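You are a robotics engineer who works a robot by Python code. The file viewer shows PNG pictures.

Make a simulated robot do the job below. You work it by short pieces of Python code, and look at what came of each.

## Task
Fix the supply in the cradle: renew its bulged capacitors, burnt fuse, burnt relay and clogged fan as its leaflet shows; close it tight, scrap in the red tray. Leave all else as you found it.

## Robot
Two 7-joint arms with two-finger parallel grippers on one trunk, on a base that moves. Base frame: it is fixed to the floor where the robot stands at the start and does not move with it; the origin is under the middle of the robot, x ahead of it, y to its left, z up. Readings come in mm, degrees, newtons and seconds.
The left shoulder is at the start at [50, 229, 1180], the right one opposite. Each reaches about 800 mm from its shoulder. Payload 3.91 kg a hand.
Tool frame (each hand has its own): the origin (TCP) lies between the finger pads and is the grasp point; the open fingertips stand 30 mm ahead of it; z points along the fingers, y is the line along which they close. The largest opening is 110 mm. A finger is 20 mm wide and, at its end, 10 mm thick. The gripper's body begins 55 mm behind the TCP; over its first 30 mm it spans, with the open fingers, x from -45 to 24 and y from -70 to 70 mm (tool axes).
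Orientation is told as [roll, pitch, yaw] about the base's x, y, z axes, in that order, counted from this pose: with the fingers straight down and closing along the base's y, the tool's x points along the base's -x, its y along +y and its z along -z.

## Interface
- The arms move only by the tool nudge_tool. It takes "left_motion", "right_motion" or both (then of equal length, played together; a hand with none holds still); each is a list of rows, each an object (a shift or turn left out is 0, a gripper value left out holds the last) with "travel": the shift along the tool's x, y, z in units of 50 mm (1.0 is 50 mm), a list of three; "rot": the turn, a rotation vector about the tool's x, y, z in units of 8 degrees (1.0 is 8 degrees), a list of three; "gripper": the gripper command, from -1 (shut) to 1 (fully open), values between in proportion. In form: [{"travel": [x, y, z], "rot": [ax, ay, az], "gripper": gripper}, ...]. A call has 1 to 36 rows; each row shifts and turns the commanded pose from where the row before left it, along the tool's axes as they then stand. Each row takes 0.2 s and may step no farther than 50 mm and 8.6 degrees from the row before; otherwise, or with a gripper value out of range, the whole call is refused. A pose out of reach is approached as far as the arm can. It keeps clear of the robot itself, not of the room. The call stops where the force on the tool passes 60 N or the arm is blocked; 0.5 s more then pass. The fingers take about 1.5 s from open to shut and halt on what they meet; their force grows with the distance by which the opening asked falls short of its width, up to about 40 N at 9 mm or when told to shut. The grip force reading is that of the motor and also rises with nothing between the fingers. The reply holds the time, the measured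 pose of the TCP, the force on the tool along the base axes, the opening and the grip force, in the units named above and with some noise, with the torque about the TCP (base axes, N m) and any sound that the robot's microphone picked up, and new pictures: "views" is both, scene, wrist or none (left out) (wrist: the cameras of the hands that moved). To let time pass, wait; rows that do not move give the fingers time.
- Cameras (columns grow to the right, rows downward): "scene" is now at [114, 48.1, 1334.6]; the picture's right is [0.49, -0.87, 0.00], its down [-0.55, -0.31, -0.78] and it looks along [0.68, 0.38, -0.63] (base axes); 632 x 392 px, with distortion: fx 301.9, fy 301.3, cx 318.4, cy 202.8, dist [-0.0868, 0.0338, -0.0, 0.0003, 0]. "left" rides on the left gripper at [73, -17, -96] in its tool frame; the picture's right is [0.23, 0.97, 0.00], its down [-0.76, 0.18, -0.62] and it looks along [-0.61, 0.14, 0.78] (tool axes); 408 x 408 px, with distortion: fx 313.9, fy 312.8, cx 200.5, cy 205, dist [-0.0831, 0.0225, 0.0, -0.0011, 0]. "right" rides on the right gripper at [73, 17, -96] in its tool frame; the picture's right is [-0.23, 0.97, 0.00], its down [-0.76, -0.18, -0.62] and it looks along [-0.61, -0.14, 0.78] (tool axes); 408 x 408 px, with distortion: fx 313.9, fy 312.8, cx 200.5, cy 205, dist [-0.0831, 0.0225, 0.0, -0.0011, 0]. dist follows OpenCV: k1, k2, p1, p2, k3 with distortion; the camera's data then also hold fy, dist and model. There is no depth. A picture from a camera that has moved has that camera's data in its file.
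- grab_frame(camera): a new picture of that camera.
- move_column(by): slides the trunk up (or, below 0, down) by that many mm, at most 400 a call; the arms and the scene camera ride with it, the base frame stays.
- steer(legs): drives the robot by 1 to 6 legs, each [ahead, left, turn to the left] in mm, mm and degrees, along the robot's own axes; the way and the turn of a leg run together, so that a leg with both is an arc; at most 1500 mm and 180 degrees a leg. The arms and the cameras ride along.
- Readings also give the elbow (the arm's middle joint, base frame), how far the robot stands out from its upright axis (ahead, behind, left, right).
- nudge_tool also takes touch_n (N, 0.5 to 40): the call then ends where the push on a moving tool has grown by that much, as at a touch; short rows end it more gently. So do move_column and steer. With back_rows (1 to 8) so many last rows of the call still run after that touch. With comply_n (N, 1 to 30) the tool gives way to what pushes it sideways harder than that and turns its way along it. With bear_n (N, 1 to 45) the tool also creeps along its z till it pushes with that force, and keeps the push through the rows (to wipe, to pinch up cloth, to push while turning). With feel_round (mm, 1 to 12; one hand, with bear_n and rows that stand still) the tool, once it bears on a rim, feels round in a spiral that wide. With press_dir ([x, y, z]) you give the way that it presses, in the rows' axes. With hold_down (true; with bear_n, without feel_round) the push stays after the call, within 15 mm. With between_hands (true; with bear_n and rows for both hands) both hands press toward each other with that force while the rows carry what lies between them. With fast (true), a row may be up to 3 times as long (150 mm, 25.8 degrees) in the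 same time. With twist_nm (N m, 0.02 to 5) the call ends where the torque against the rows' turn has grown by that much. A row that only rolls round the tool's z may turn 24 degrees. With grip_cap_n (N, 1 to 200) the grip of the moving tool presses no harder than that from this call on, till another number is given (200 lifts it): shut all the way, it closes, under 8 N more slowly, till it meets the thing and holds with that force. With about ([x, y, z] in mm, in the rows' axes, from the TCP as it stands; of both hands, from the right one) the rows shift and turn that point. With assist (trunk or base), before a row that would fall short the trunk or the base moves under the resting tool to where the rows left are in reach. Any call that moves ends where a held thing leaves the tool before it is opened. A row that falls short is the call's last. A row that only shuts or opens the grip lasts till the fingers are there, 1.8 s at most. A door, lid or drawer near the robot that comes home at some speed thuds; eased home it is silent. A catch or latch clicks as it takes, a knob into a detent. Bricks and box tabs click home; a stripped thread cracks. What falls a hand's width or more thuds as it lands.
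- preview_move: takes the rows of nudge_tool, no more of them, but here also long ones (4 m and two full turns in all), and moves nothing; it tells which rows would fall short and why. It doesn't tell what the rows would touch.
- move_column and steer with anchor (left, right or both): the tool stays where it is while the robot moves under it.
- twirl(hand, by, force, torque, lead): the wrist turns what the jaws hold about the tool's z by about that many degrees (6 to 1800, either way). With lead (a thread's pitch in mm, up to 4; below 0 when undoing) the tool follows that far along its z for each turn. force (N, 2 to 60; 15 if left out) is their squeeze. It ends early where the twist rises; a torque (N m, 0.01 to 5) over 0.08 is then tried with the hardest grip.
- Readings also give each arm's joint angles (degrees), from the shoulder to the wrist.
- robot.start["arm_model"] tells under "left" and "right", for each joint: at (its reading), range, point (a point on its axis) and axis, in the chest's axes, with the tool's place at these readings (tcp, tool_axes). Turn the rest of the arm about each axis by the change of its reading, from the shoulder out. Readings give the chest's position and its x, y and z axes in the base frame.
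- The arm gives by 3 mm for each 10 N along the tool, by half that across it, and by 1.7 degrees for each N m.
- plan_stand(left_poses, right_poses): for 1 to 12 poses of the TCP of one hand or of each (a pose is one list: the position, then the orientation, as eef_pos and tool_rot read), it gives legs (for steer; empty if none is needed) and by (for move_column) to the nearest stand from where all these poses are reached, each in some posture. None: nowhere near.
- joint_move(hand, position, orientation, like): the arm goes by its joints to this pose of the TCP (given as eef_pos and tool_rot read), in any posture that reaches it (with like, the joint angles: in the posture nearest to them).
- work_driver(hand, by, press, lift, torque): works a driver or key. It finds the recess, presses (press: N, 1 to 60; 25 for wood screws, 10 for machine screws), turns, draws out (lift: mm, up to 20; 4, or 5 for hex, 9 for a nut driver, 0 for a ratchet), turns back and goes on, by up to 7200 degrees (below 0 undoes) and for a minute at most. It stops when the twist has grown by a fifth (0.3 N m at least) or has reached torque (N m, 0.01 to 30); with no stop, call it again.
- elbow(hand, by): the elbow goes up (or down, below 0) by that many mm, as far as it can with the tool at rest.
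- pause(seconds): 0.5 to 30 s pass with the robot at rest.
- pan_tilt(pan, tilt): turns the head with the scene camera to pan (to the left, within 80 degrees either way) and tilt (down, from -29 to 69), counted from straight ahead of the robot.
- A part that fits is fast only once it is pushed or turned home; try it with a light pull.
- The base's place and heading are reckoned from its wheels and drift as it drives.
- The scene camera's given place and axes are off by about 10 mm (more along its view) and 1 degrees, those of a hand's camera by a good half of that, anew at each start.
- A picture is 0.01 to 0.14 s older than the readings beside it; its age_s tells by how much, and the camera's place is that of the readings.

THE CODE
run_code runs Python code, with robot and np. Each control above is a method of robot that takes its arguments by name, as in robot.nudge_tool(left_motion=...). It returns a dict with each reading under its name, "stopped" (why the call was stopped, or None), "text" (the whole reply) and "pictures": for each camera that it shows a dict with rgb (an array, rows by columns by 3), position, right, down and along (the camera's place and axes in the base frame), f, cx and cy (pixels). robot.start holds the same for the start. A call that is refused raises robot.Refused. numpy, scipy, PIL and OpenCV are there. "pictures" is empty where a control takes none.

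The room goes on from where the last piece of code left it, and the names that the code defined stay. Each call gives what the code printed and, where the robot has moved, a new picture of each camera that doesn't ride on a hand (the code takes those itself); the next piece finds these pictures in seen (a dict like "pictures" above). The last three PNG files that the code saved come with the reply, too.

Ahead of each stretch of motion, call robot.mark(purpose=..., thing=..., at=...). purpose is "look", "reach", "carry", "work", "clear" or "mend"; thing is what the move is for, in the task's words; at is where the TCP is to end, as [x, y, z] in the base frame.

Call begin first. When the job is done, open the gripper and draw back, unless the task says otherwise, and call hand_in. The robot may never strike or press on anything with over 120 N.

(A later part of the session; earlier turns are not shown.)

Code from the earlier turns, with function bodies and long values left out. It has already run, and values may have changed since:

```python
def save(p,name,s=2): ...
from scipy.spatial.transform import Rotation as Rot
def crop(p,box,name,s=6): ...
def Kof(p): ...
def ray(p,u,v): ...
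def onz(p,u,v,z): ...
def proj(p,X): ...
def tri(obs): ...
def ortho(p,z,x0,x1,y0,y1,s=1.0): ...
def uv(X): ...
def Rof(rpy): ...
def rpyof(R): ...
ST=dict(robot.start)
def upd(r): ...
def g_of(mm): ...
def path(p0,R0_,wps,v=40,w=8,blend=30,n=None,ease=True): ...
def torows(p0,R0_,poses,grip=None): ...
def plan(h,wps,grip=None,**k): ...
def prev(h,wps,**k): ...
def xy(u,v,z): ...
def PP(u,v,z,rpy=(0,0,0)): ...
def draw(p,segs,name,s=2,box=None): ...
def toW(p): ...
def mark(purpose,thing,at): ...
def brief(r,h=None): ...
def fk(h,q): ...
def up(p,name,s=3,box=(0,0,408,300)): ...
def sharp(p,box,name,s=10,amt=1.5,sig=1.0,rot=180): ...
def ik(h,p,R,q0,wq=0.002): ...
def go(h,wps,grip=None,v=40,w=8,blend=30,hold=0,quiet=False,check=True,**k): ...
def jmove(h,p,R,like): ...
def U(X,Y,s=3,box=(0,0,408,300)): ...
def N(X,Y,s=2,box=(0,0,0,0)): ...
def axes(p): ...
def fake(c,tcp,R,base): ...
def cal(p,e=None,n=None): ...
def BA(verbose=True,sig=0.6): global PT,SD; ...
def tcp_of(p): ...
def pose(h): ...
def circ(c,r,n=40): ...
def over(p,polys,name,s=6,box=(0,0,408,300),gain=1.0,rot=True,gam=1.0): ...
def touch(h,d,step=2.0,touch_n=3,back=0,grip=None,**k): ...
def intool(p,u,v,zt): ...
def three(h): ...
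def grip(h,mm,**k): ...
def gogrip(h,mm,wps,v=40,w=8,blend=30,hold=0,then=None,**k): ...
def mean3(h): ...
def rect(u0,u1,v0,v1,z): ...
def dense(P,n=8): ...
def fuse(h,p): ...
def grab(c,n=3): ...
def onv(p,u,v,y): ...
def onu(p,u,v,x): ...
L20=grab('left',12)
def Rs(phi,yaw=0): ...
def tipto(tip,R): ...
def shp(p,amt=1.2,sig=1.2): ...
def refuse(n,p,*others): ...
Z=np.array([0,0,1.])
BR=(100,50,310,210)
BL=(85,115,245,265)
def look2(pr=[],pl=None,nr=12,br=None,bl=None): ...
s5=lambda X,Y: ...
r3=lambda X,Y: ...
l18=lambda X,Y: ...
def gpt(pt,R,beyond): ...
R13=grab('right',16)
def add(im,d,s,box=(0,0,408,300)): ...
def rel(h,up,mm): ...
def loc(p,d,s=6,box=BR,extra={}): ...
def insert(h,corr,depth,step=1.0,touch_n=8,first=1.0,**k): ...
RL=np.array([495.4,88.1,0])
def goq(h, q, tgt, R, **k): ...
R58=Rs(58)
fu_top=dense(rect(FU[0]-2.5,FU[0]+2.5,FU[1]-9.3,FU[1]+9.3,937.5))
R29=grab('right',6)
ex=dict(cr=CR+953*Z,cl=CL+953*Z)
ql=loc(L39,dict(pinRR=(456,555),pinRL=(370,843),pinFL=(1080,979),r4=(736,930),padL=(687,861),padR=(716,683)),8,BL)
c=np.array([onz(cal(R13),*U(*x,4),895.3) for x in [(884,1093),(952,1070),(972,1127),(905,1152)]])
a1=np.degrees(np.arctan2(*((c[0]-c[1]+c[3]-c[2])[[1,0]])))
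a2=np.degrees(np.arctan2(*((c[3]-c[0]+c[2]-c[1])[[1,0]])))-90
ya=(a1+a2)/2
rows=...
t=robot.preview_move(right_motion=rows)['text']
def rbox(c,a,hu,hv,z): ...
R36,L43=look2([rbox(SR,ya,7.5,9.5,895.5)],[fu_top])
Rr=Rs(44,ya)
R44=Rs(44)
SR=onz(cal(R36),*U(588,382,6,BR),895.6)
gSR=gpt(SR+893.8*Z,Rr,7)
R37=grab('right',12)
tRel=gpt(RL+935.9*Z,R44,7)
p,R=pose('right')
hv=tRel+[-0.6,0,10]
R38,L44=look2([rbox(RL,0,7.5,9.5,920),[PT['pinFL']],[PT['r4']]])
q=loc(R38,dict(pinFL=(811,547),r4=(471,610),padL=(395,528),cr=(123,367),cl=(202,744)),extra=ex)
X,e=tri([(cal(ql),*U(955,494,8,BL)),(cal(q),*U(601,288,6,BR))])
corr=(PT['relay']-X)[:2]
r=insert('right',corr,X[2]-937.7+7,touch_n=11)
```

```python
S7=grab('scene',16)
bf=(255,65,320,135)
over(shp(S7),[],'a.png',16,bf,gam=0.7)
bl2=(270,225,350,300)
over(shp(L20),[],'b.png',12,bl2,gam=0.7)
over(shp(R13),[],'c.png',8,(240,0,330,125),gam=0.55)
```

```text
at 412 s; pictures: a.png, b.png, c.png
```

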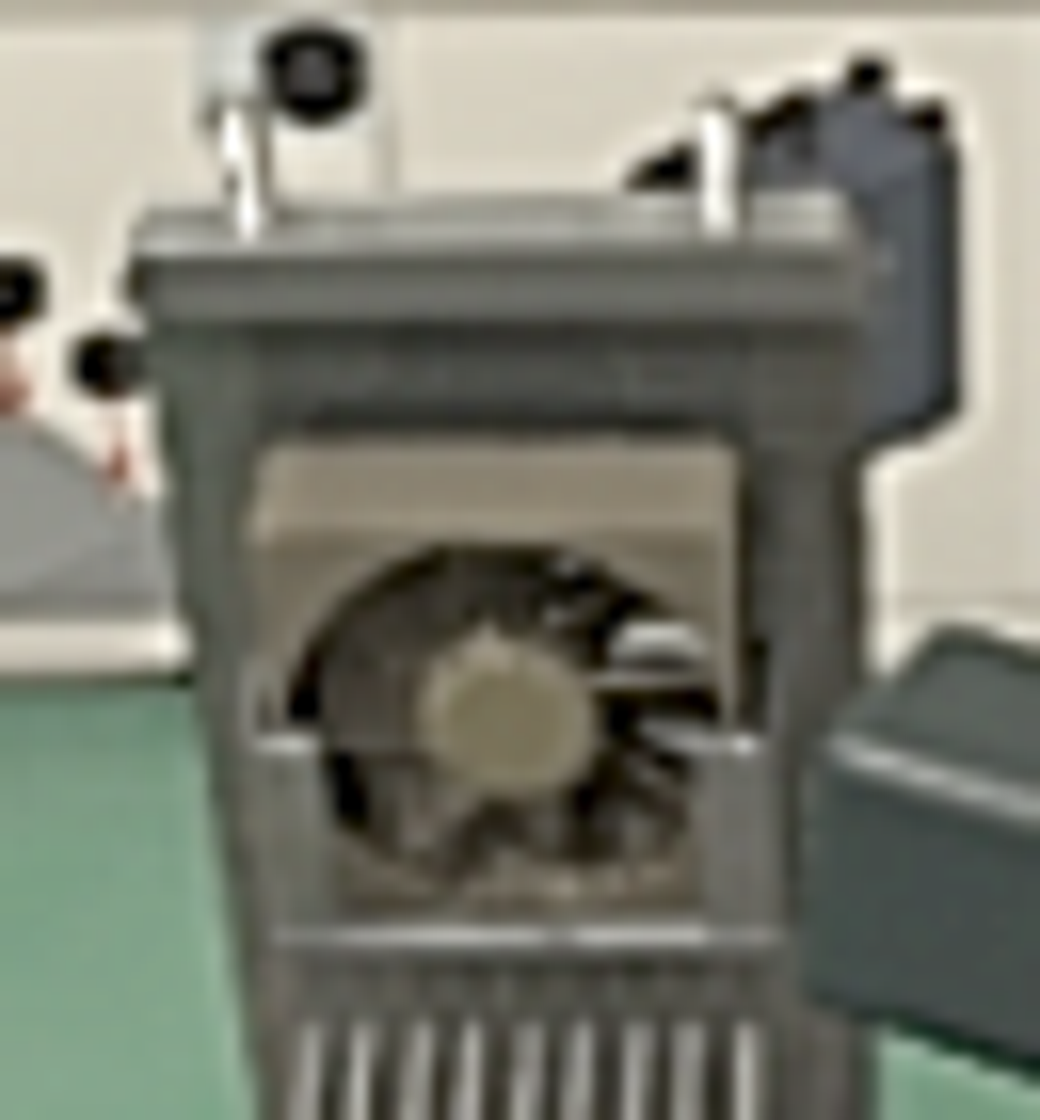

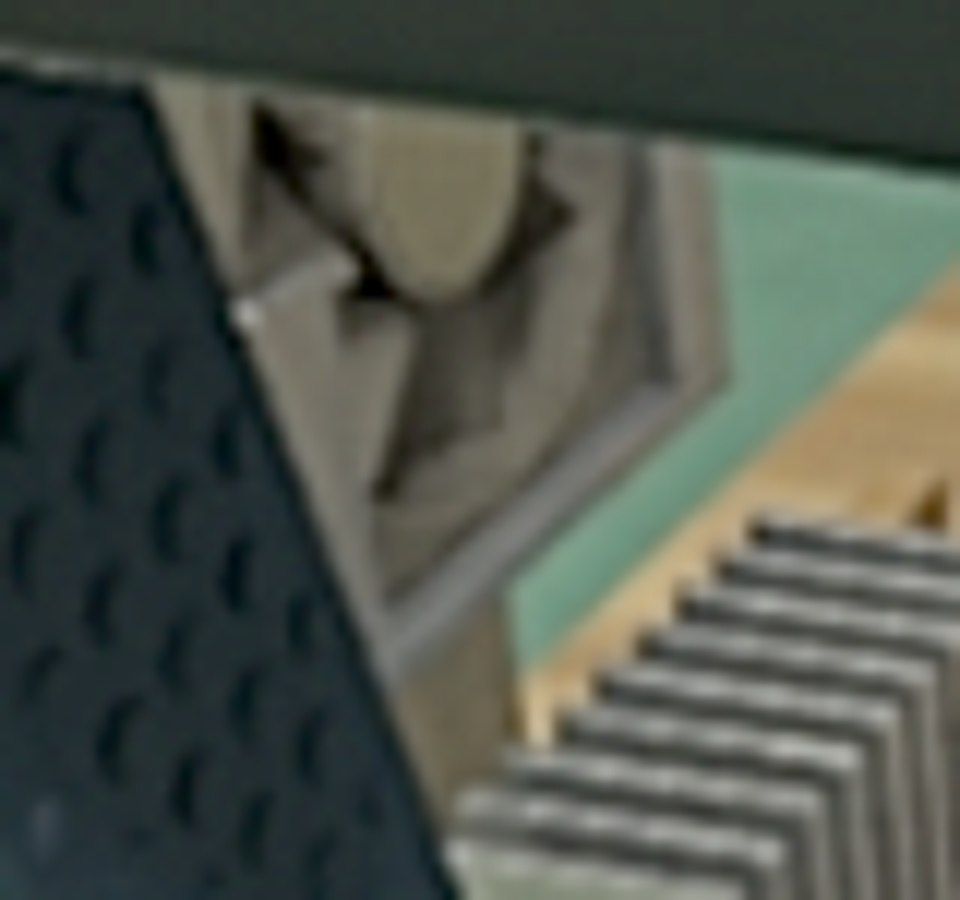

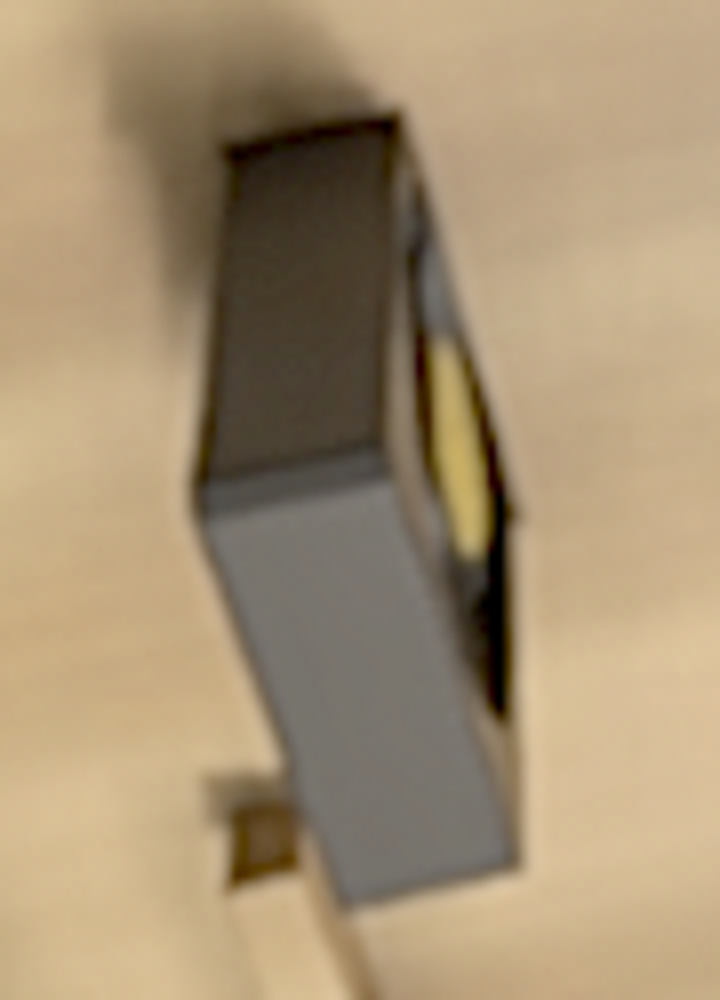

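```python
s7=lambda X,Y:N(X,Y,16,bf);l2=lambda X,Y:U(X,Y,12,bl2)
q7=cal(S7);q20=cal(L20)
print('studs',proj(q7,[PT['studL']]),s7(232,110))
print('pocket top FL',tri([(q7,*s7(252,745)),(q20,*l2(247,315))]))
print('lip inner',tri([(q7,*s7(318,745)),(q20,*l2(350,265))]))
print('pocket bottom FR',tri([(q7,*s7(778,938)),(q20,*l2(728,378))]))
print('hub',tri([(q7,*s7(508,718)),(q20,*l2(440,165))]))
for u in (642,644,646): print(u,[onu(q7,*s7(*x),u) for x in [(250,527),(742,527),(508,718)]],[onu(q7,*s7(*x),u+15) for x in [(265,440),(737,440)]])
print('flange',[onz(q7,*s7(*x),1048.5) for x in [(135,255),(860,255)]],onu(q7,*s7(500,320),662))
```

```text
studs [[269.1  71.2]] (269.0, 71.375)
pocket top FL (array([ 642.2,  128.6, 1003.3]), [array([ 0. , -0.2]), array([-0.3, -0.3])])
lip inner (array([ 640.1,  121.3, 1004.1]), [array([0. , 0.1]), array([0.2, 0.3])])
pocket bottom FR (array([641.8,  74.1, 976.5]), [array([0. , 0.3]), array([0.4, 0.5])])
hub (array([ 645.7,  101.8, 1002.7]), [array([0. , 0.4]), array([0.6, 0.8])])
642 [array([ 642. ,  125.6, 1030. ]), array([ 642. ,   75.9, 1029.7]), array([ 642. ,  101.3, 1006.3])] [array([ 657. ,  125.4, 1030. ]), array([ 657. ,   76.9, 1029.7])]
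644 [array([ 644. ,  125.9, 1028.6]), array([ 644. ,   76. , 1028.3]), array([ 644. ,  101.6, 1004.8])] [array([ 659. ,  125.8, 1028.7]), array([ 659. ,   77. , 1028.4])]
646 [array([ 646. ,  126.3, 1027.2]), array([ 646. ,   76.1, 1026.9]), array([ 646. ,  101.8, 1003.3])] [array([ 661. ,  126.1, 1027.3]), array([ 661. ,   77.1, 1027. ])]
flange [array([ 661.7,  136.9, 1048.5]), array([ 661. ,   63.9, 1048.5])] [ 662.   100.7 1040.6]
at 412 s; pictures: none, as the robot has not moved
```

```python
def both(wl,wr,gl=None,gr=None,v=36,w=7,blend=40,edit=None,**k):
    pl,Rl_=pose('left');pr,Rr_=pose('right')
    n=max(len(path(pl,Rl_,wl,v=v,w=w,blend=blend)),len(path(pr,Rr_,wr,v=v,w=w,blend=blend)))
    a=torows(pl,Rl_,path(pl,Rl_,wl,v=v,w=w,blend=blend,n=n),gl);b=torows(pr,Rr_,path(pr,Rr_,wr,v=v,w=w,blend=blend,n=n),gr)
    if edit: edit(a,b)
    t=robot.preview_move(left_motion=a,right_motion=b)['text'];assert 'every row is in reach' in t,t
    r=upd(robot.nudge_tool(left_motion=a,right_motion=b,**k));brief(r);return r
RF=Rs(45,-90)
FN=np.array([653.0,101.7,1027.5])
gFan=tipto([652.0,101.7,1013.0],RF)
mark('clear','new relay in its socket',[495,50,978])
grip('right',21)
p,R=pose('right')
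mark('reach','clogged fan',gFan)
def ed(a,b): b[4]['gripper']=g_of(62)
r=both([([625,250,1062],Rof([0,-25,-90]))],[(p+[0,-30,35],R44),([540,20,1075],Rs(45,-25)),(gFan+[-42,0,45],Rs(45,-85)),(gFan+[-26,0,28],RF)],edit=ed,blend=30)
def box3(u0,u1,v0,v1,z0,z1): return [dense(rect(u0,u1,v0,v1,z1)),dense([[u0,v0,z1],[u0,v0,z0],[u0,v1,z0],[u0,v1,z1]])]
fb_=box3(645.5,660.5,76.7,126.7,977.5,1027.5)
R40=grab('right',16);L46=grab('left',12);over(shp(R40),fb_,'a.png',4,gam=0.75);over(L46,fb_,'b.png',4,gam=0.75)
```

```text
t 415.6 stopped: None chest z 1182.6
  left [ 625.   250.7 1062.1] [  0. -25. -90.] F [0.1 0.2 0.2] T [0.03, 0.02, 0.03] open 110.2 ff 0.1 q [105.9, 49.4, -103.3, 91.0, 119.9, -73.0, -52.9]
  right [ 604.5  101.2 1062.6] [ -0.4  45.3 179.5] F [-0.3  0.5  0.6] T [0.01, 0.02, -0.02] open 62.2 ff 0.1 q [85.0, 8.6, -82.7, 105.6, -138.8, 99.8, 89.4]
  > left joints allow a turn about the tool's z of: [120.0, -240.0]
  > right joints allow a turn about the tool's z of: [100.0, -290.0]
at 416 s; pictures: scene, a.png, b.png
```

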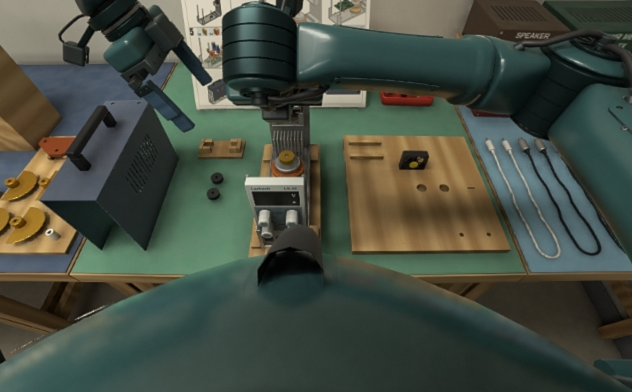

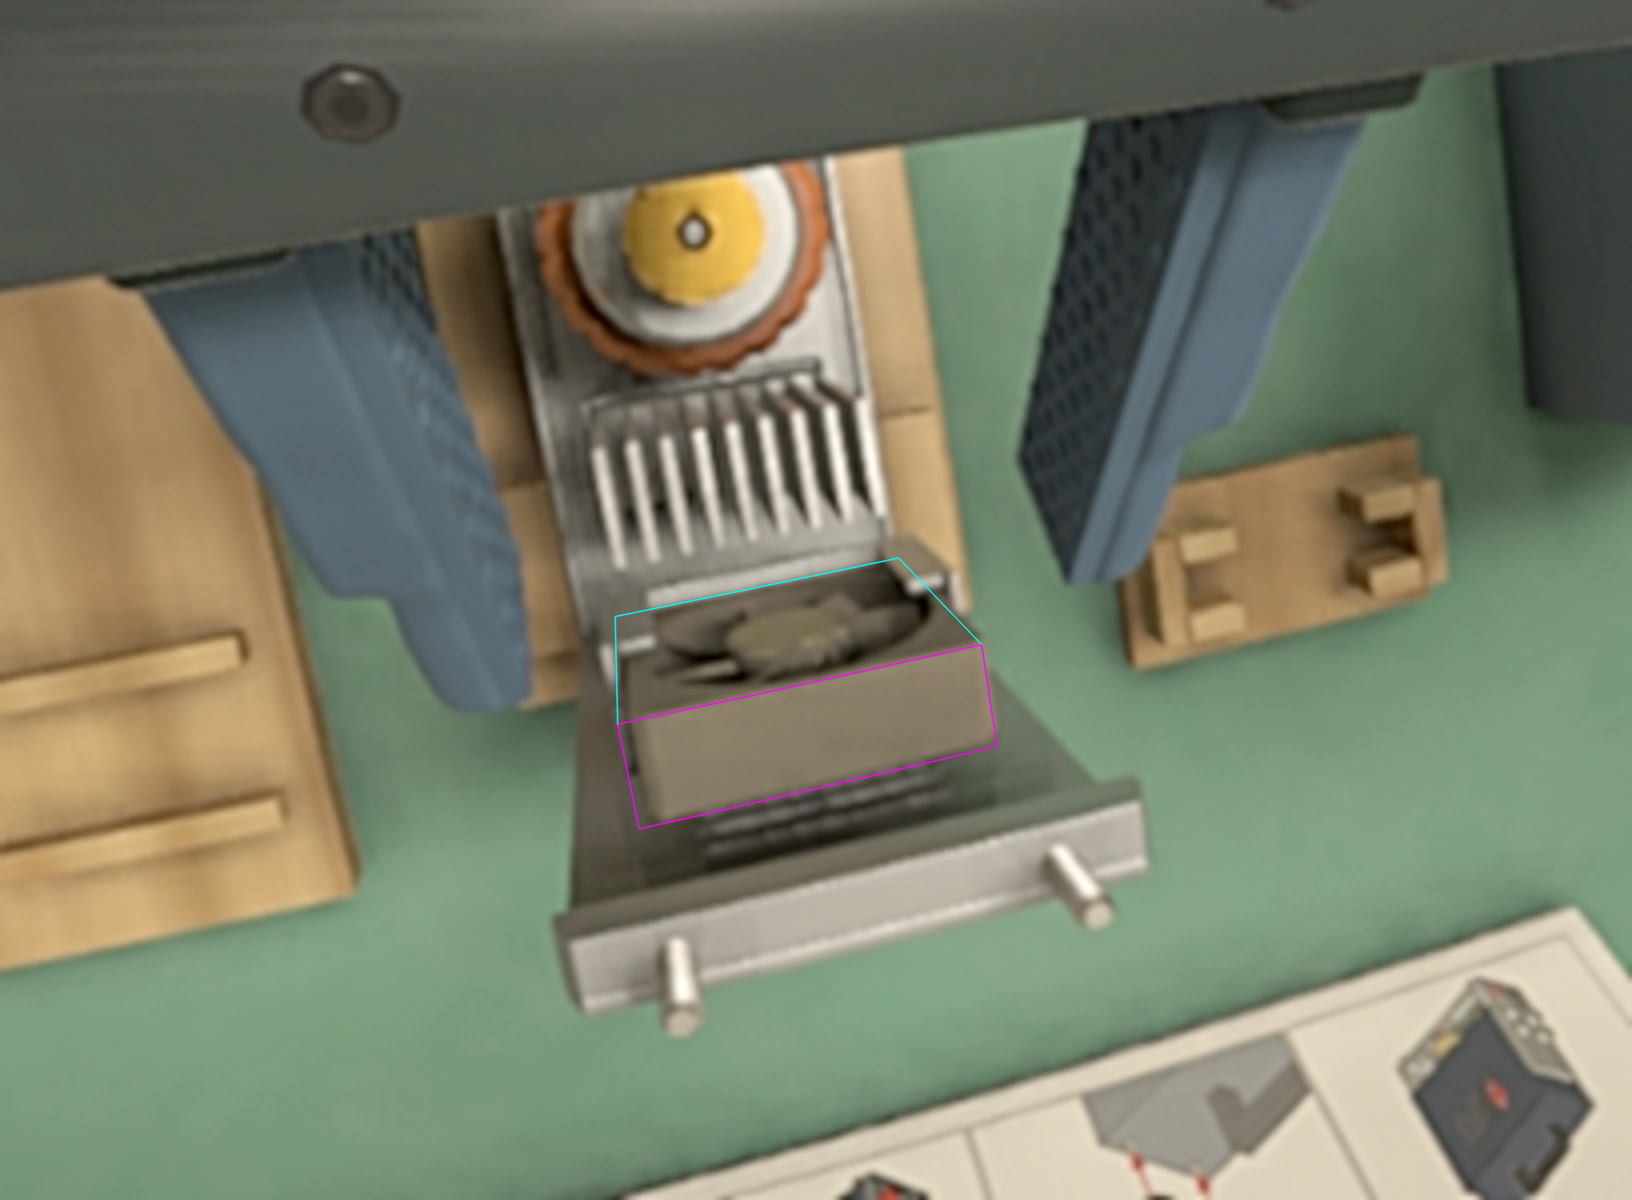

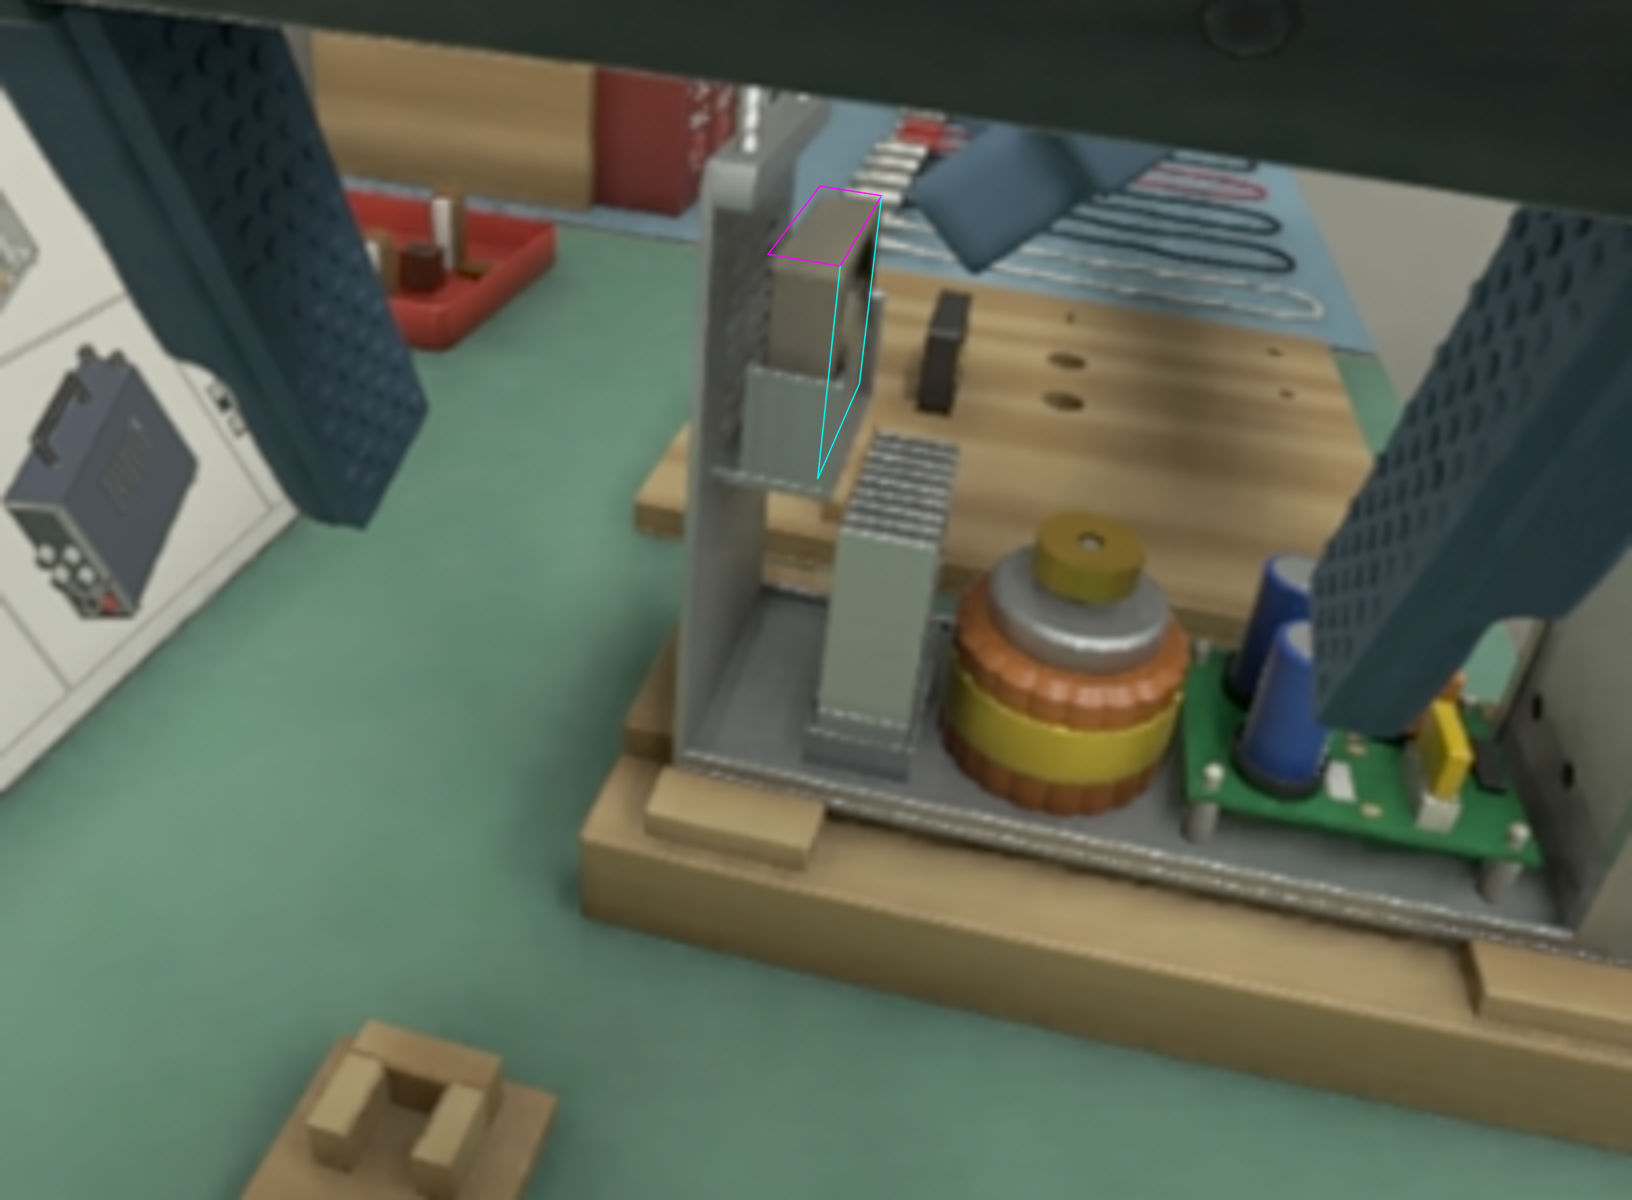

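```python
F0=(0,0,408,300)
PT['studR']=np.array([667.0,78.1,1061.4])
q40=loc(R40,dict(studL=(1096,913),studR=(680,1018),trnut=(693,230),bBL=(357,893),hBR=(1136,668),hFL=(1415,435)),4,F0)
q46=loc(L46,dict(trnut=(1090,541),pinRL=(1213,773),pinFL=(1519,834),padL=(1340,781),hole1=(1287,394),hole2=(1274,352),hBR=(557,1099)),4,F0)
for n,a,b in [('FL',(982,647),(840,267)),('RL',(996,744),(774,257)),('FR',(632,719),(879,200)),('RR',(650,820),(824,191)),('flange FL',(1141,797),(753,170)),('pocket FL',(958,572),(838,380))]:
    print(n,tri([(cal(q40),*U(*a,4)),(cal(q46),*U(*b,4))]))
print('flange',onz(cal(q40),*U(1141,797,4),1048.5),onz(cal(q40),*U(569,939,4),1048.5))
print('tray front rim',[onz(cal(R29),*U(*x),888) for x in [(760,222),(1100,178)]],'relay',onz(cal(R29),*U(835,413),884.5),'fuse',onz(cal(q46),*U(476,271,4),866))
```

```text
loc [ 604.3  100.4 1062.8] [-0.19, -0.81, 0.12, 0.02, 0.06, -0.07] [[0.2, 0.1], [-0.1, -0.2], [-0.1, 0.2], [0.0, 0.3], [-0.2, -0.3], [0.2, 0.1]]
loc [ 635.7  272.5 1094.9] [10.68, 21.83, 32.76, 1.08, -3.16, -1.97] [[-7.8, -9.1], [-7.2, -1.3], [0.6, 5.0], [-3.7, 0.6], [0.7, -0.8], [0.9, -1.0], [17.9, 8.2]]
FL (array([ 649. ,  122.3, 1045. ]), [array([ -4.5, -18.7]), array([-9.5, -4.4])])
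RL (array([ 663.3,  122.7, 1045. ]), [array([ -5.7, -20.7]), array([-10.2,  -5.6])])
FR (array([ 646.9,   78.6, 1047.1]), [array([ -3.3, -18.7]), array([-7.8, -3.6])])
RR (array([ 660.7,   78.4, 1047.2]), [array([ -4. , -20.3]), array([-8.2, -4.5])])
flange FL (array([ 664.9,  133.7, 1067. ]), [array([ -9.2, -26.7]), array([-12.1,  -7.6])])
pocket FL (array([ 647.2,  126.7, 1019.3]), [array([ -3.6, -16.6]), array([-9.8, -3.9])])
flange [ 661.6  137.9 1048.5] [ 661.9   66.7 1048.5]
tray front rim [array([ 860.7, -190.1,  888. ]), array([ 861. , -131.3,  888. ])] relay [ 897.2 -176.5  884.5] fuse [ 937.9 -272.2  866. ]
at 416 s; pictures: none, as the robot has not moved
```

```python
q46=loc(L46,dict(trnut=(1090,541),pinRL=(1213,773),pinFL=(1519,834),padL=(1340,781),hole1=(1287,394),hole2=(1274,352),hFR=(557,1099)),4,F0)
C={}
for n,a,b in [('FL',(982,647),(840,267)),('RL',(996,744),(774,257)),('FR',(632,719),(879,200)),('RR',(650,820),(824,191)),('flange FL',(1141,797),(753,170)),('pocket FL',(958,572),(838,380))]:
    C[n],e=tri([(cal(q40),*U(*a,4)),(cal(q46),*U(*b,4))]);print(n,C[n],e)
print('fuse',onz(cal(q46),*U(476,271,4),866))
FN=np.mean([C[k] for k in ('FL','RL','FR','RR')],0);print(FN)
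assert np.linalg.norm(FN-[653,102,1027])<3
gFan=tipto([651.8,FN[1],1013.0],RF)
r=goq('right',q40,gFan,RF,v=6,touch_n=4)
assert r['stopped'] is None
r=grip('right',0,grip_cap_n=30);brief(r,'right')
G_fan=pose('right');R41=grab('right',12);L47=grab('left',8);over(shp(R41),fb_,'a.png',4,gam=0.75);over(L47,fb_,'b.png',8,(150,160,260,290),gam=0.75)
```

```text
loc [ 625.4  251.3 1063.7] [0.47, 0.59, 1.58, 0.13, 0.04, -0.01] [[-1.0, 0.3], [-0.1, 0.4], [0.4, 0.7], [0.3, -0.0], [-0.1, -0.3], [-0.5, -0.4], [0.6, -0.8]]
FL [ 645.9  125.8 1027.8] [array([-0.1, -0.6]), array([-0.4, -0.2])]
RL [ 659.9  125.7 1027.7] [array([-0. , -0.1]), array([-0.1, -0. ])]
FR [ 645.7   77.8 1027.4] [array([-0.3, -1.3]), array([-0.6, -0.3])]
RR [ 659.6   77.5 1027.5] [array([-0.1, -0.4]), array([-0.2, -0.1])]
flange FL [ 662.1  137.9 1048.9] [array([-0.5, -1.4]), array([-0.7, -0.5])]
pocket FL [ 642.6  129.7 1004.3] [array([-0.3, -1.4]), array([-1. , -0.5])]
fuse [ 889.7 -199.9  866. ]
[ 652.8  101.7 1027.6]
t 417.8 stopped: None chest z 1185.7
  right [ 631.4  102.2 1035. ] [ -0.3  44.7 179.7] F [ 0.6  0.2 -0.4] T [0.0, -0.02, 0.0] open 62.2 ff 0.0 q [85.4, 8.8, -88.0, 100.0, -139.0, 92.1, 89.5]
  > right joints allow a turn about the tool's z of: [100.0, -290.0]
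t 418.7 stopped: None chest z 1185.7
  right [ 631.7  102.4 1034.8] [   0.2   44.7 -179.9] F [ 0.6 -0.4 -0.1] T [0.01, 0.03, 0.0] open 48.7 ff 27.4 q [85.5, 8.6, -88.1, 99.8, -138.9, 92.3, 89.3]
  > left_mean force: [-0.01, -0.04, 0.14]
  > right_mean force: [0.19, 0.34, 0.03]
  > right joints allow a turn about the tool's z of: [100.0, -290.0]
at 419 s; pictures: scene, a.png, b.png
```

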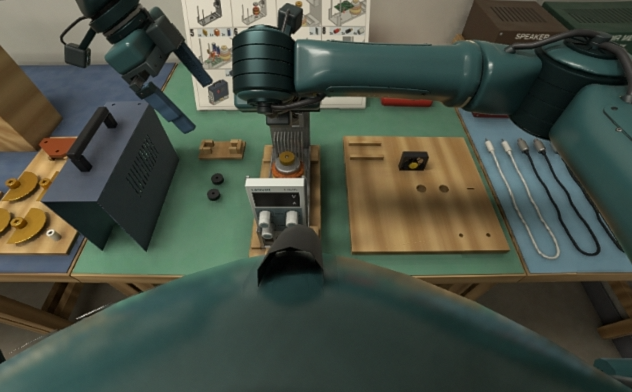

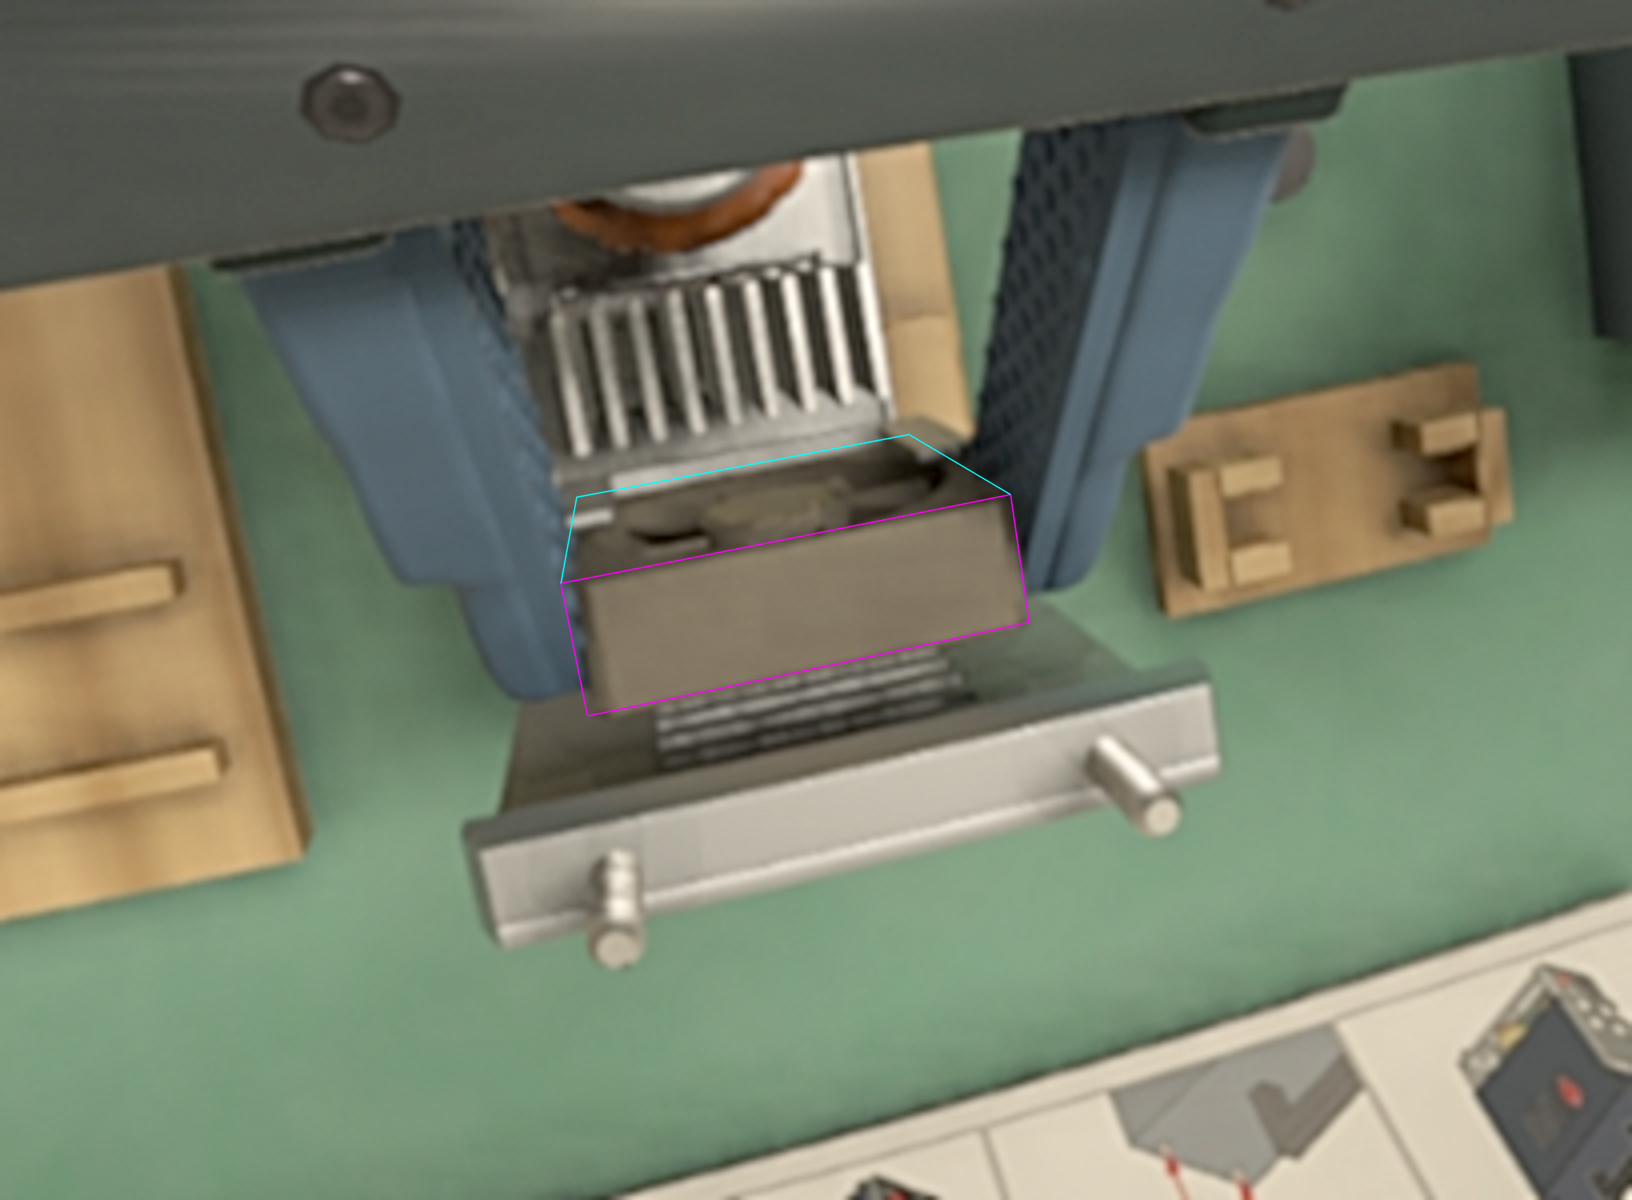

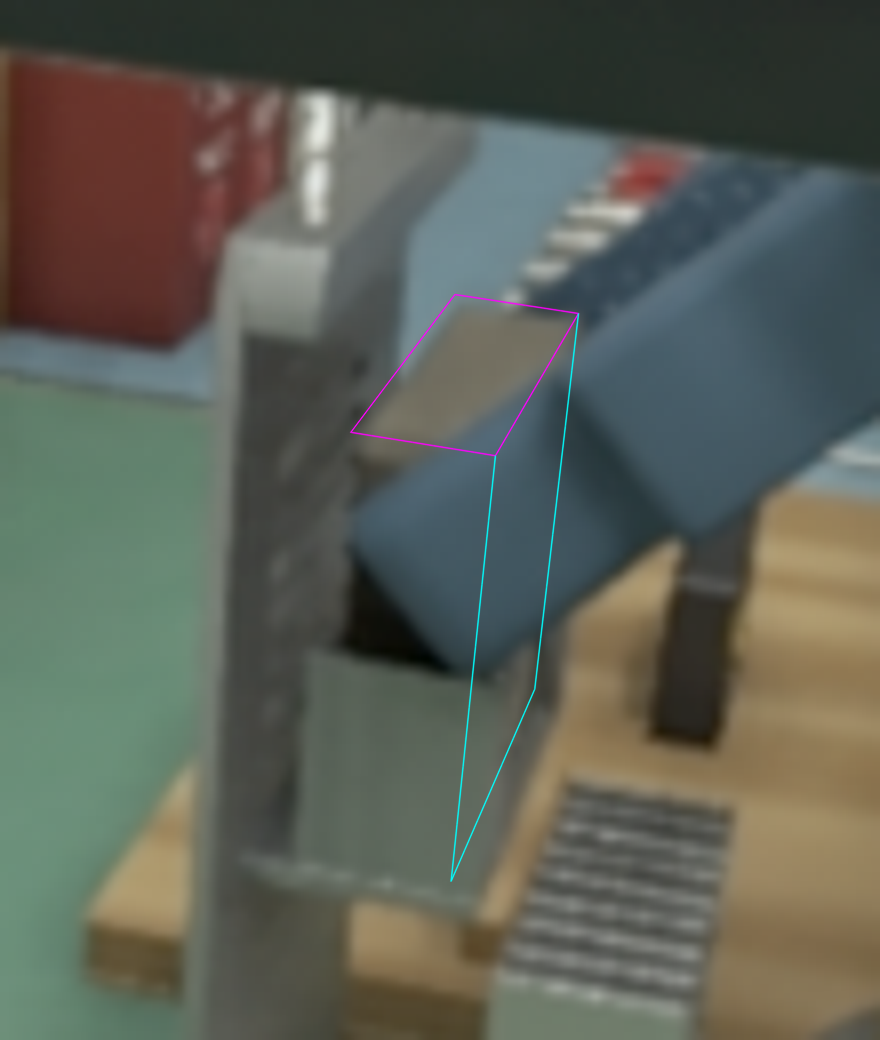

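```python
mark('work','clogged fan: pull out of its pocket',G_fan[0]+[0,0,32])
r=touch('right',[-0.6,0,32],step=2,touch_n=20)
BLF=(150,160,260,290)
R42=grab('right',12);L48=grab('left',8);over(shp(R42),fb_,'a.png',4,gam=0.75);over(L48,[],'b.png',8,BLF,gam=0.75)
```

```text
t 422.5 stopped: None chest z 1185.7
  right [ 629.4  102.2 1067.5] [   0.3   44.7 -179.7] F [-0.3 -0.5 -0.9] T [0.03, 0.05, -0.02] open 48.7 ff 27.4 q [88.4, 8.5, -85.1, 100.1, -135.6, 94.7, 87.5]
  > right joints allow a turn about the tool's z of: [110.0, -280.0]
at 423 s; pictures: scene, a.png, b.png
```

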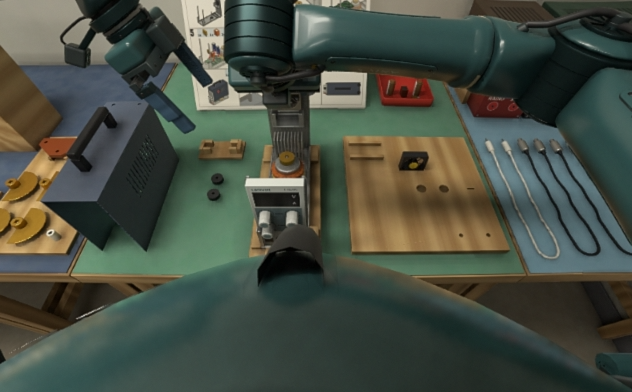

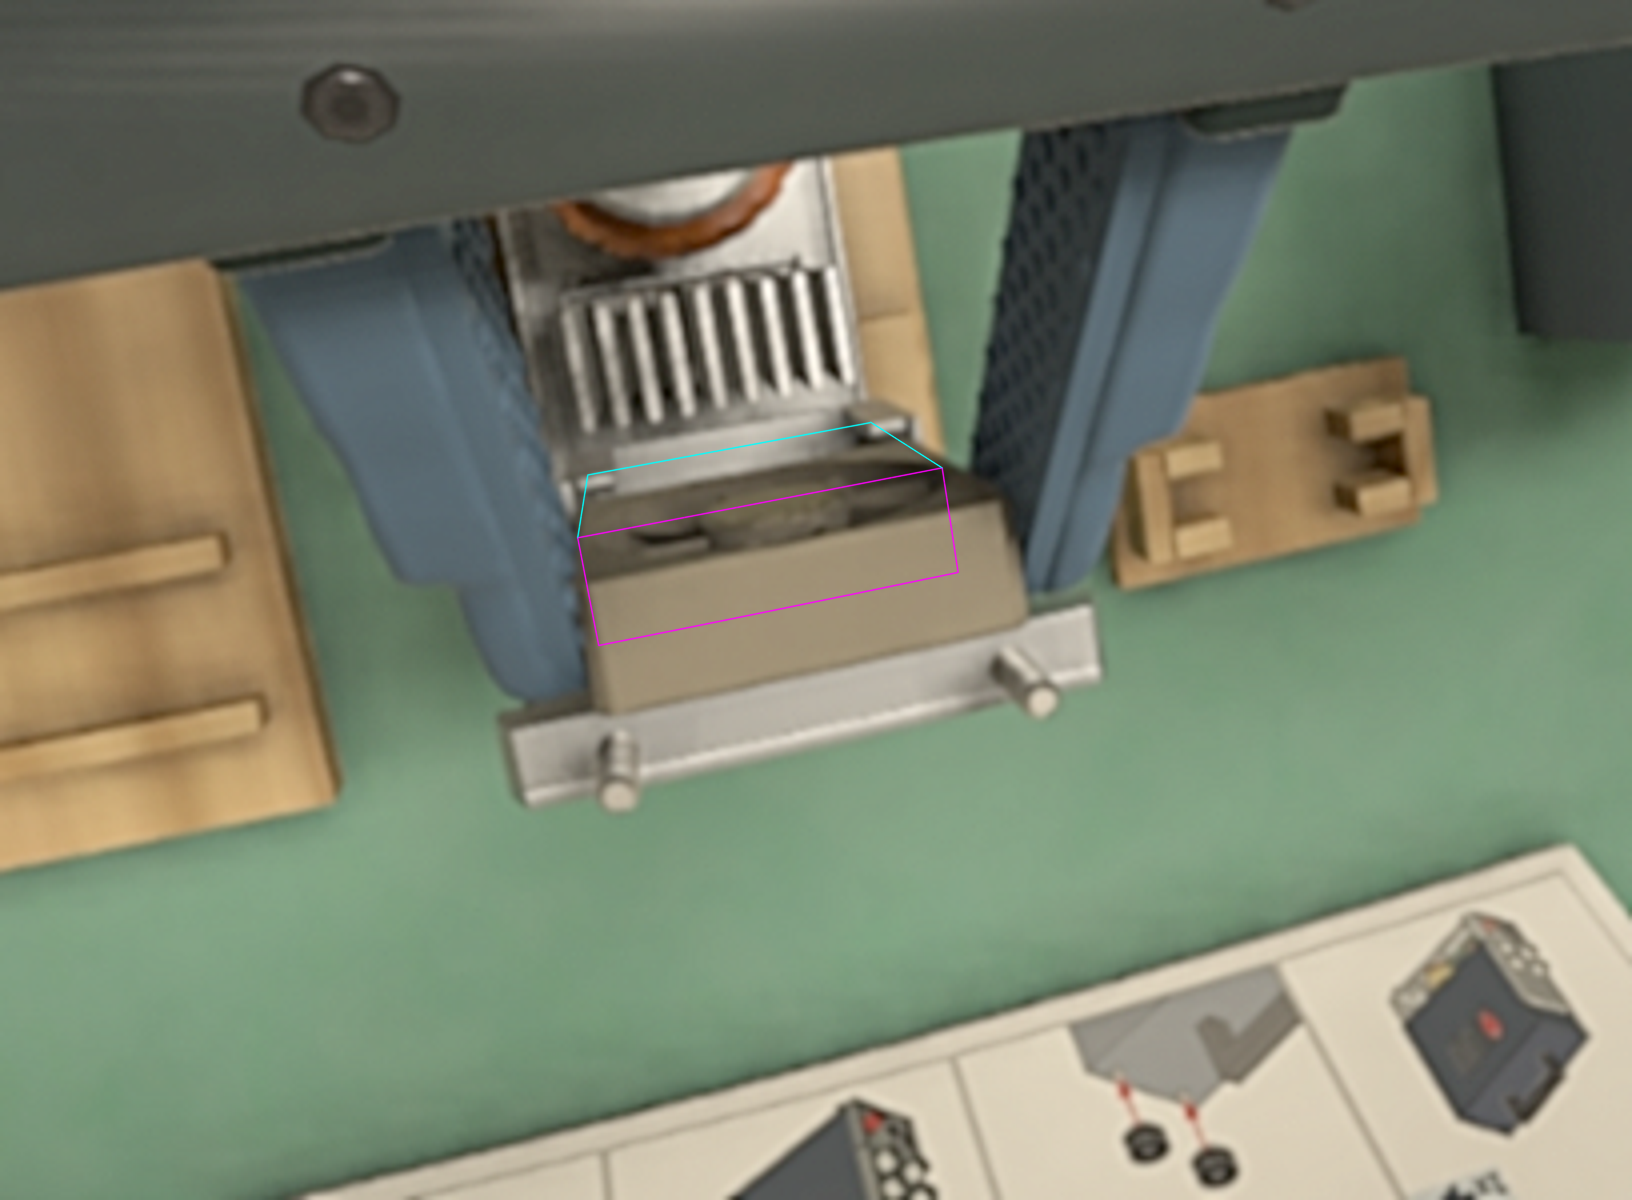

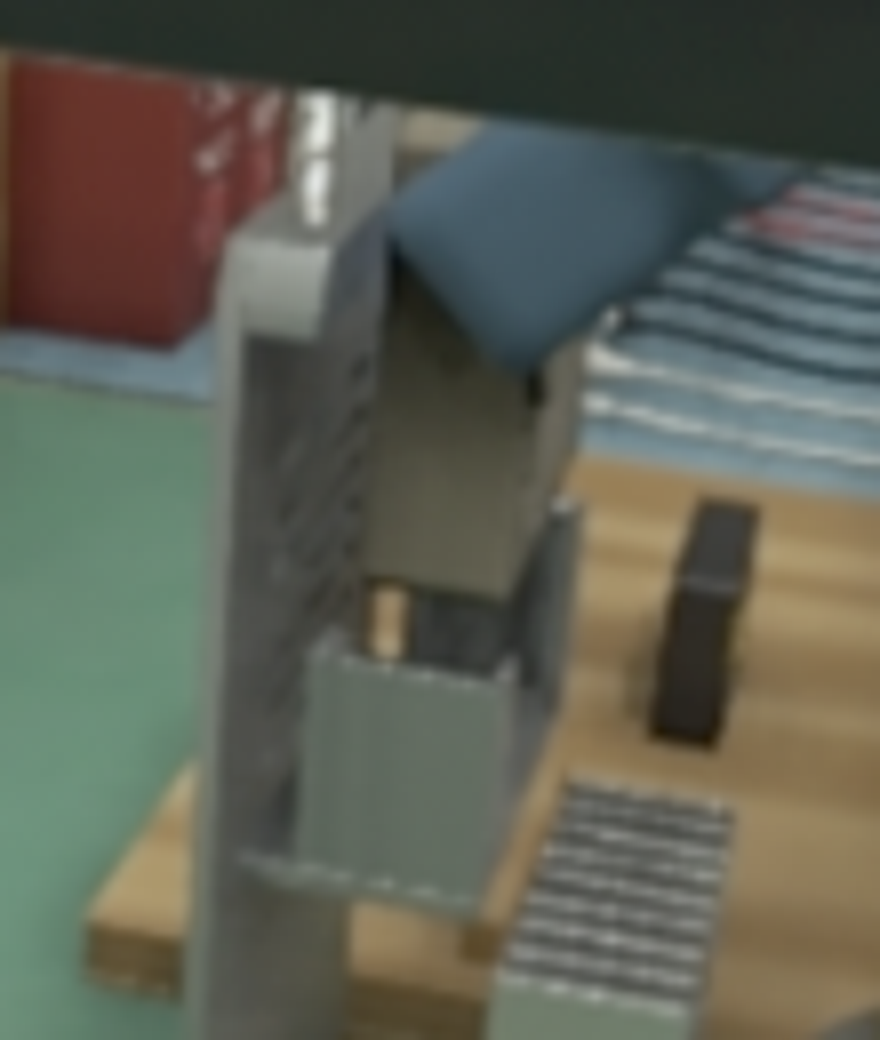

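```python
p,R=pose('right')
tE=np.array([858.5,-162,921.0])
mark('carry','clogged fan to the red tray',tE)
r=go('right',[(p+[-22,-10,12],RF),([625,-70,1070],RF),(tE+[-15,0,75],RF),(tE+[0,0,34],RF)],blend=45,v=38)
R43=grab('right',8);over(shp(R43),[dense(rect(872.3,887.3,-187,-137,864))],'a.png',3,gam=0.75)
```

```text
t 425.7 stopped: None chest z 1186.7
  right [ 860.2 -162.   953.1] [ -0.4  44.9 179.8] F [ 0.3  1.  -1. ] T [0.02, -0.02, -0.01] open 48.7 ff 26.6 q [77.0, 26.0, -83.5, 54.8, -127.7, 46.1, 41.3]
  > right joints allow a turn about the tool's z of: [150.0, -220.0]
at 426 s; pictures: scene, a.png
```

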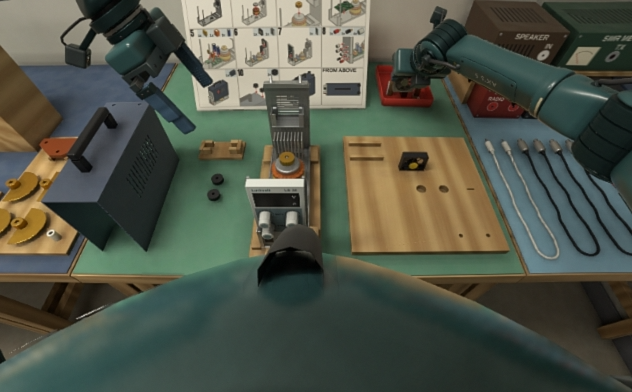

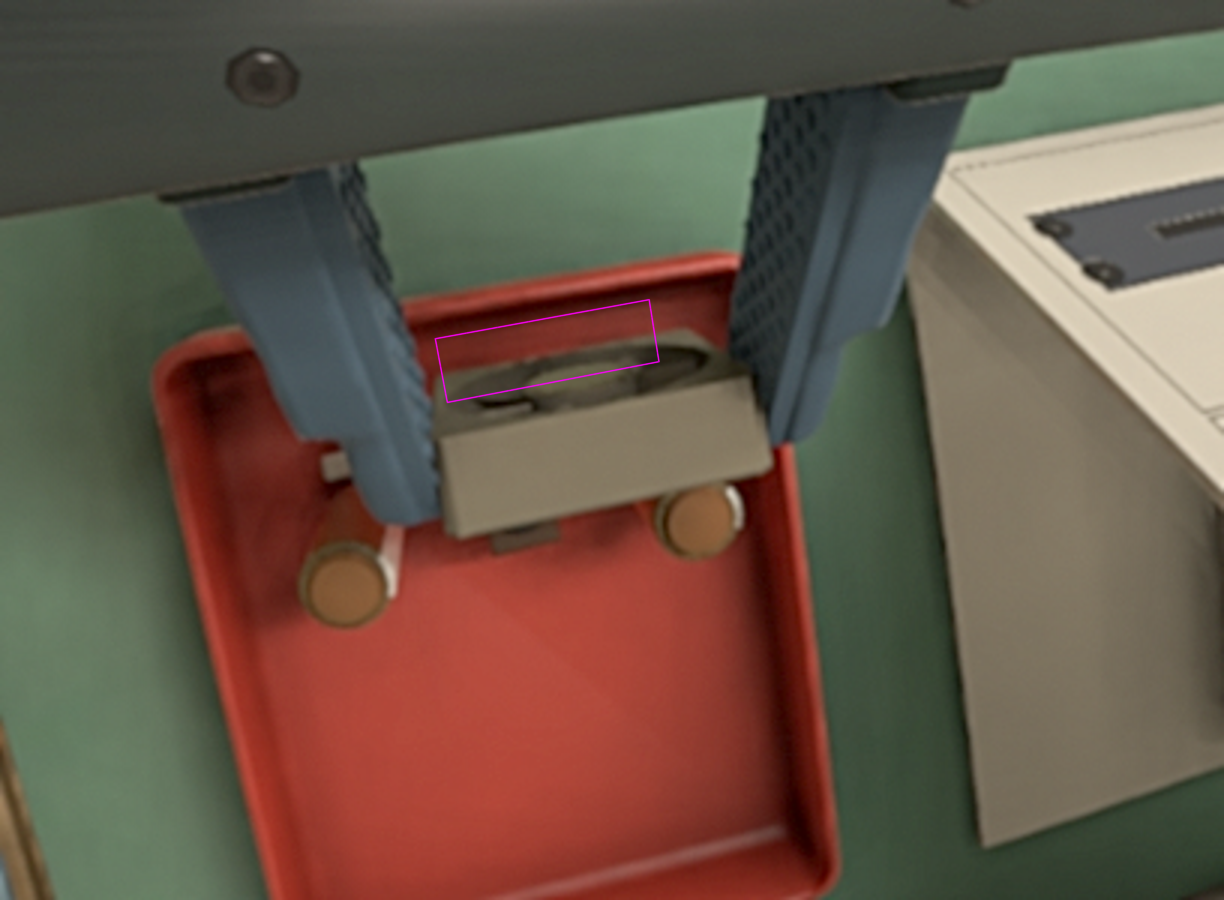

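```python
r=touch('right',[0,0,-38],step=3,touch_n=3)
p,R=pose('right')
assert p[2]<925
mark('clear','clogged fan in the red tray',p+[-30,0,35])
grip('right',59)
SFN=np.array([638.3,-142.1,911.0])
gN=SFN+[-22.3,0,8.2]
mark('reach','new fan',gN)
r=go('right',[(p+[-35,0,45],RF),([700,-148,990],RF),(gN+[-24,0,55],RF),(gN+[-22,0,26],RF)],blend=30,v=36,grip=62)
nb_=box3(631,645.6,-167,-117.2,873,911)
R44_=grab('right',12);over(shp(R44_),nb_+[[PT['bBL']]],'a.png',4,gam=0.7);L49=grab('left',8);over(L49,[],'b.png',8,(240,190,340,270),gam=0.75)
```

```text
t 428.9 stopped: stopped in row 13 (right hand): the force on the tool changed by as much as was asked; the commanded pose now lies on the row's line, as far along as the tool got chest z 1186.6
  right [ 860.4 -161.3  921. ] [ -0.5  44.9 179.8] F [ 0.1 -0.8  1.2] T [-0.03, -0.01, -0.01] open 48.7 ff 27.1 q [74.1, 24.4, -83.9, 51.6, -129.3, 42.6, 41.8]
  > right joints allow a turn about the tool's z of: [150.0, -230.0]
  > stopped in row 13 (right hand): the force on the tool changed by as much as was asked; the commanded pose now lies on the row's line, as far along as the tool got
t 431.9 stopped: None chest z 1183.0
  right [ 592.1 -142.5  943.5] [   0.2   45.1 -179.9] F [ 0.1  0.5 -0.3] T [-0.0, -0.01, -0.02] open 61.9 ff 0.1 q [67.4, 56.9, -87.6, 128.0, -154.6, 73.5, 80.7]
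  > right joints allow a turn about the tool's z of: [120.0, -290.0]
at 432 s; pictures: scene, a.png, b.png
```

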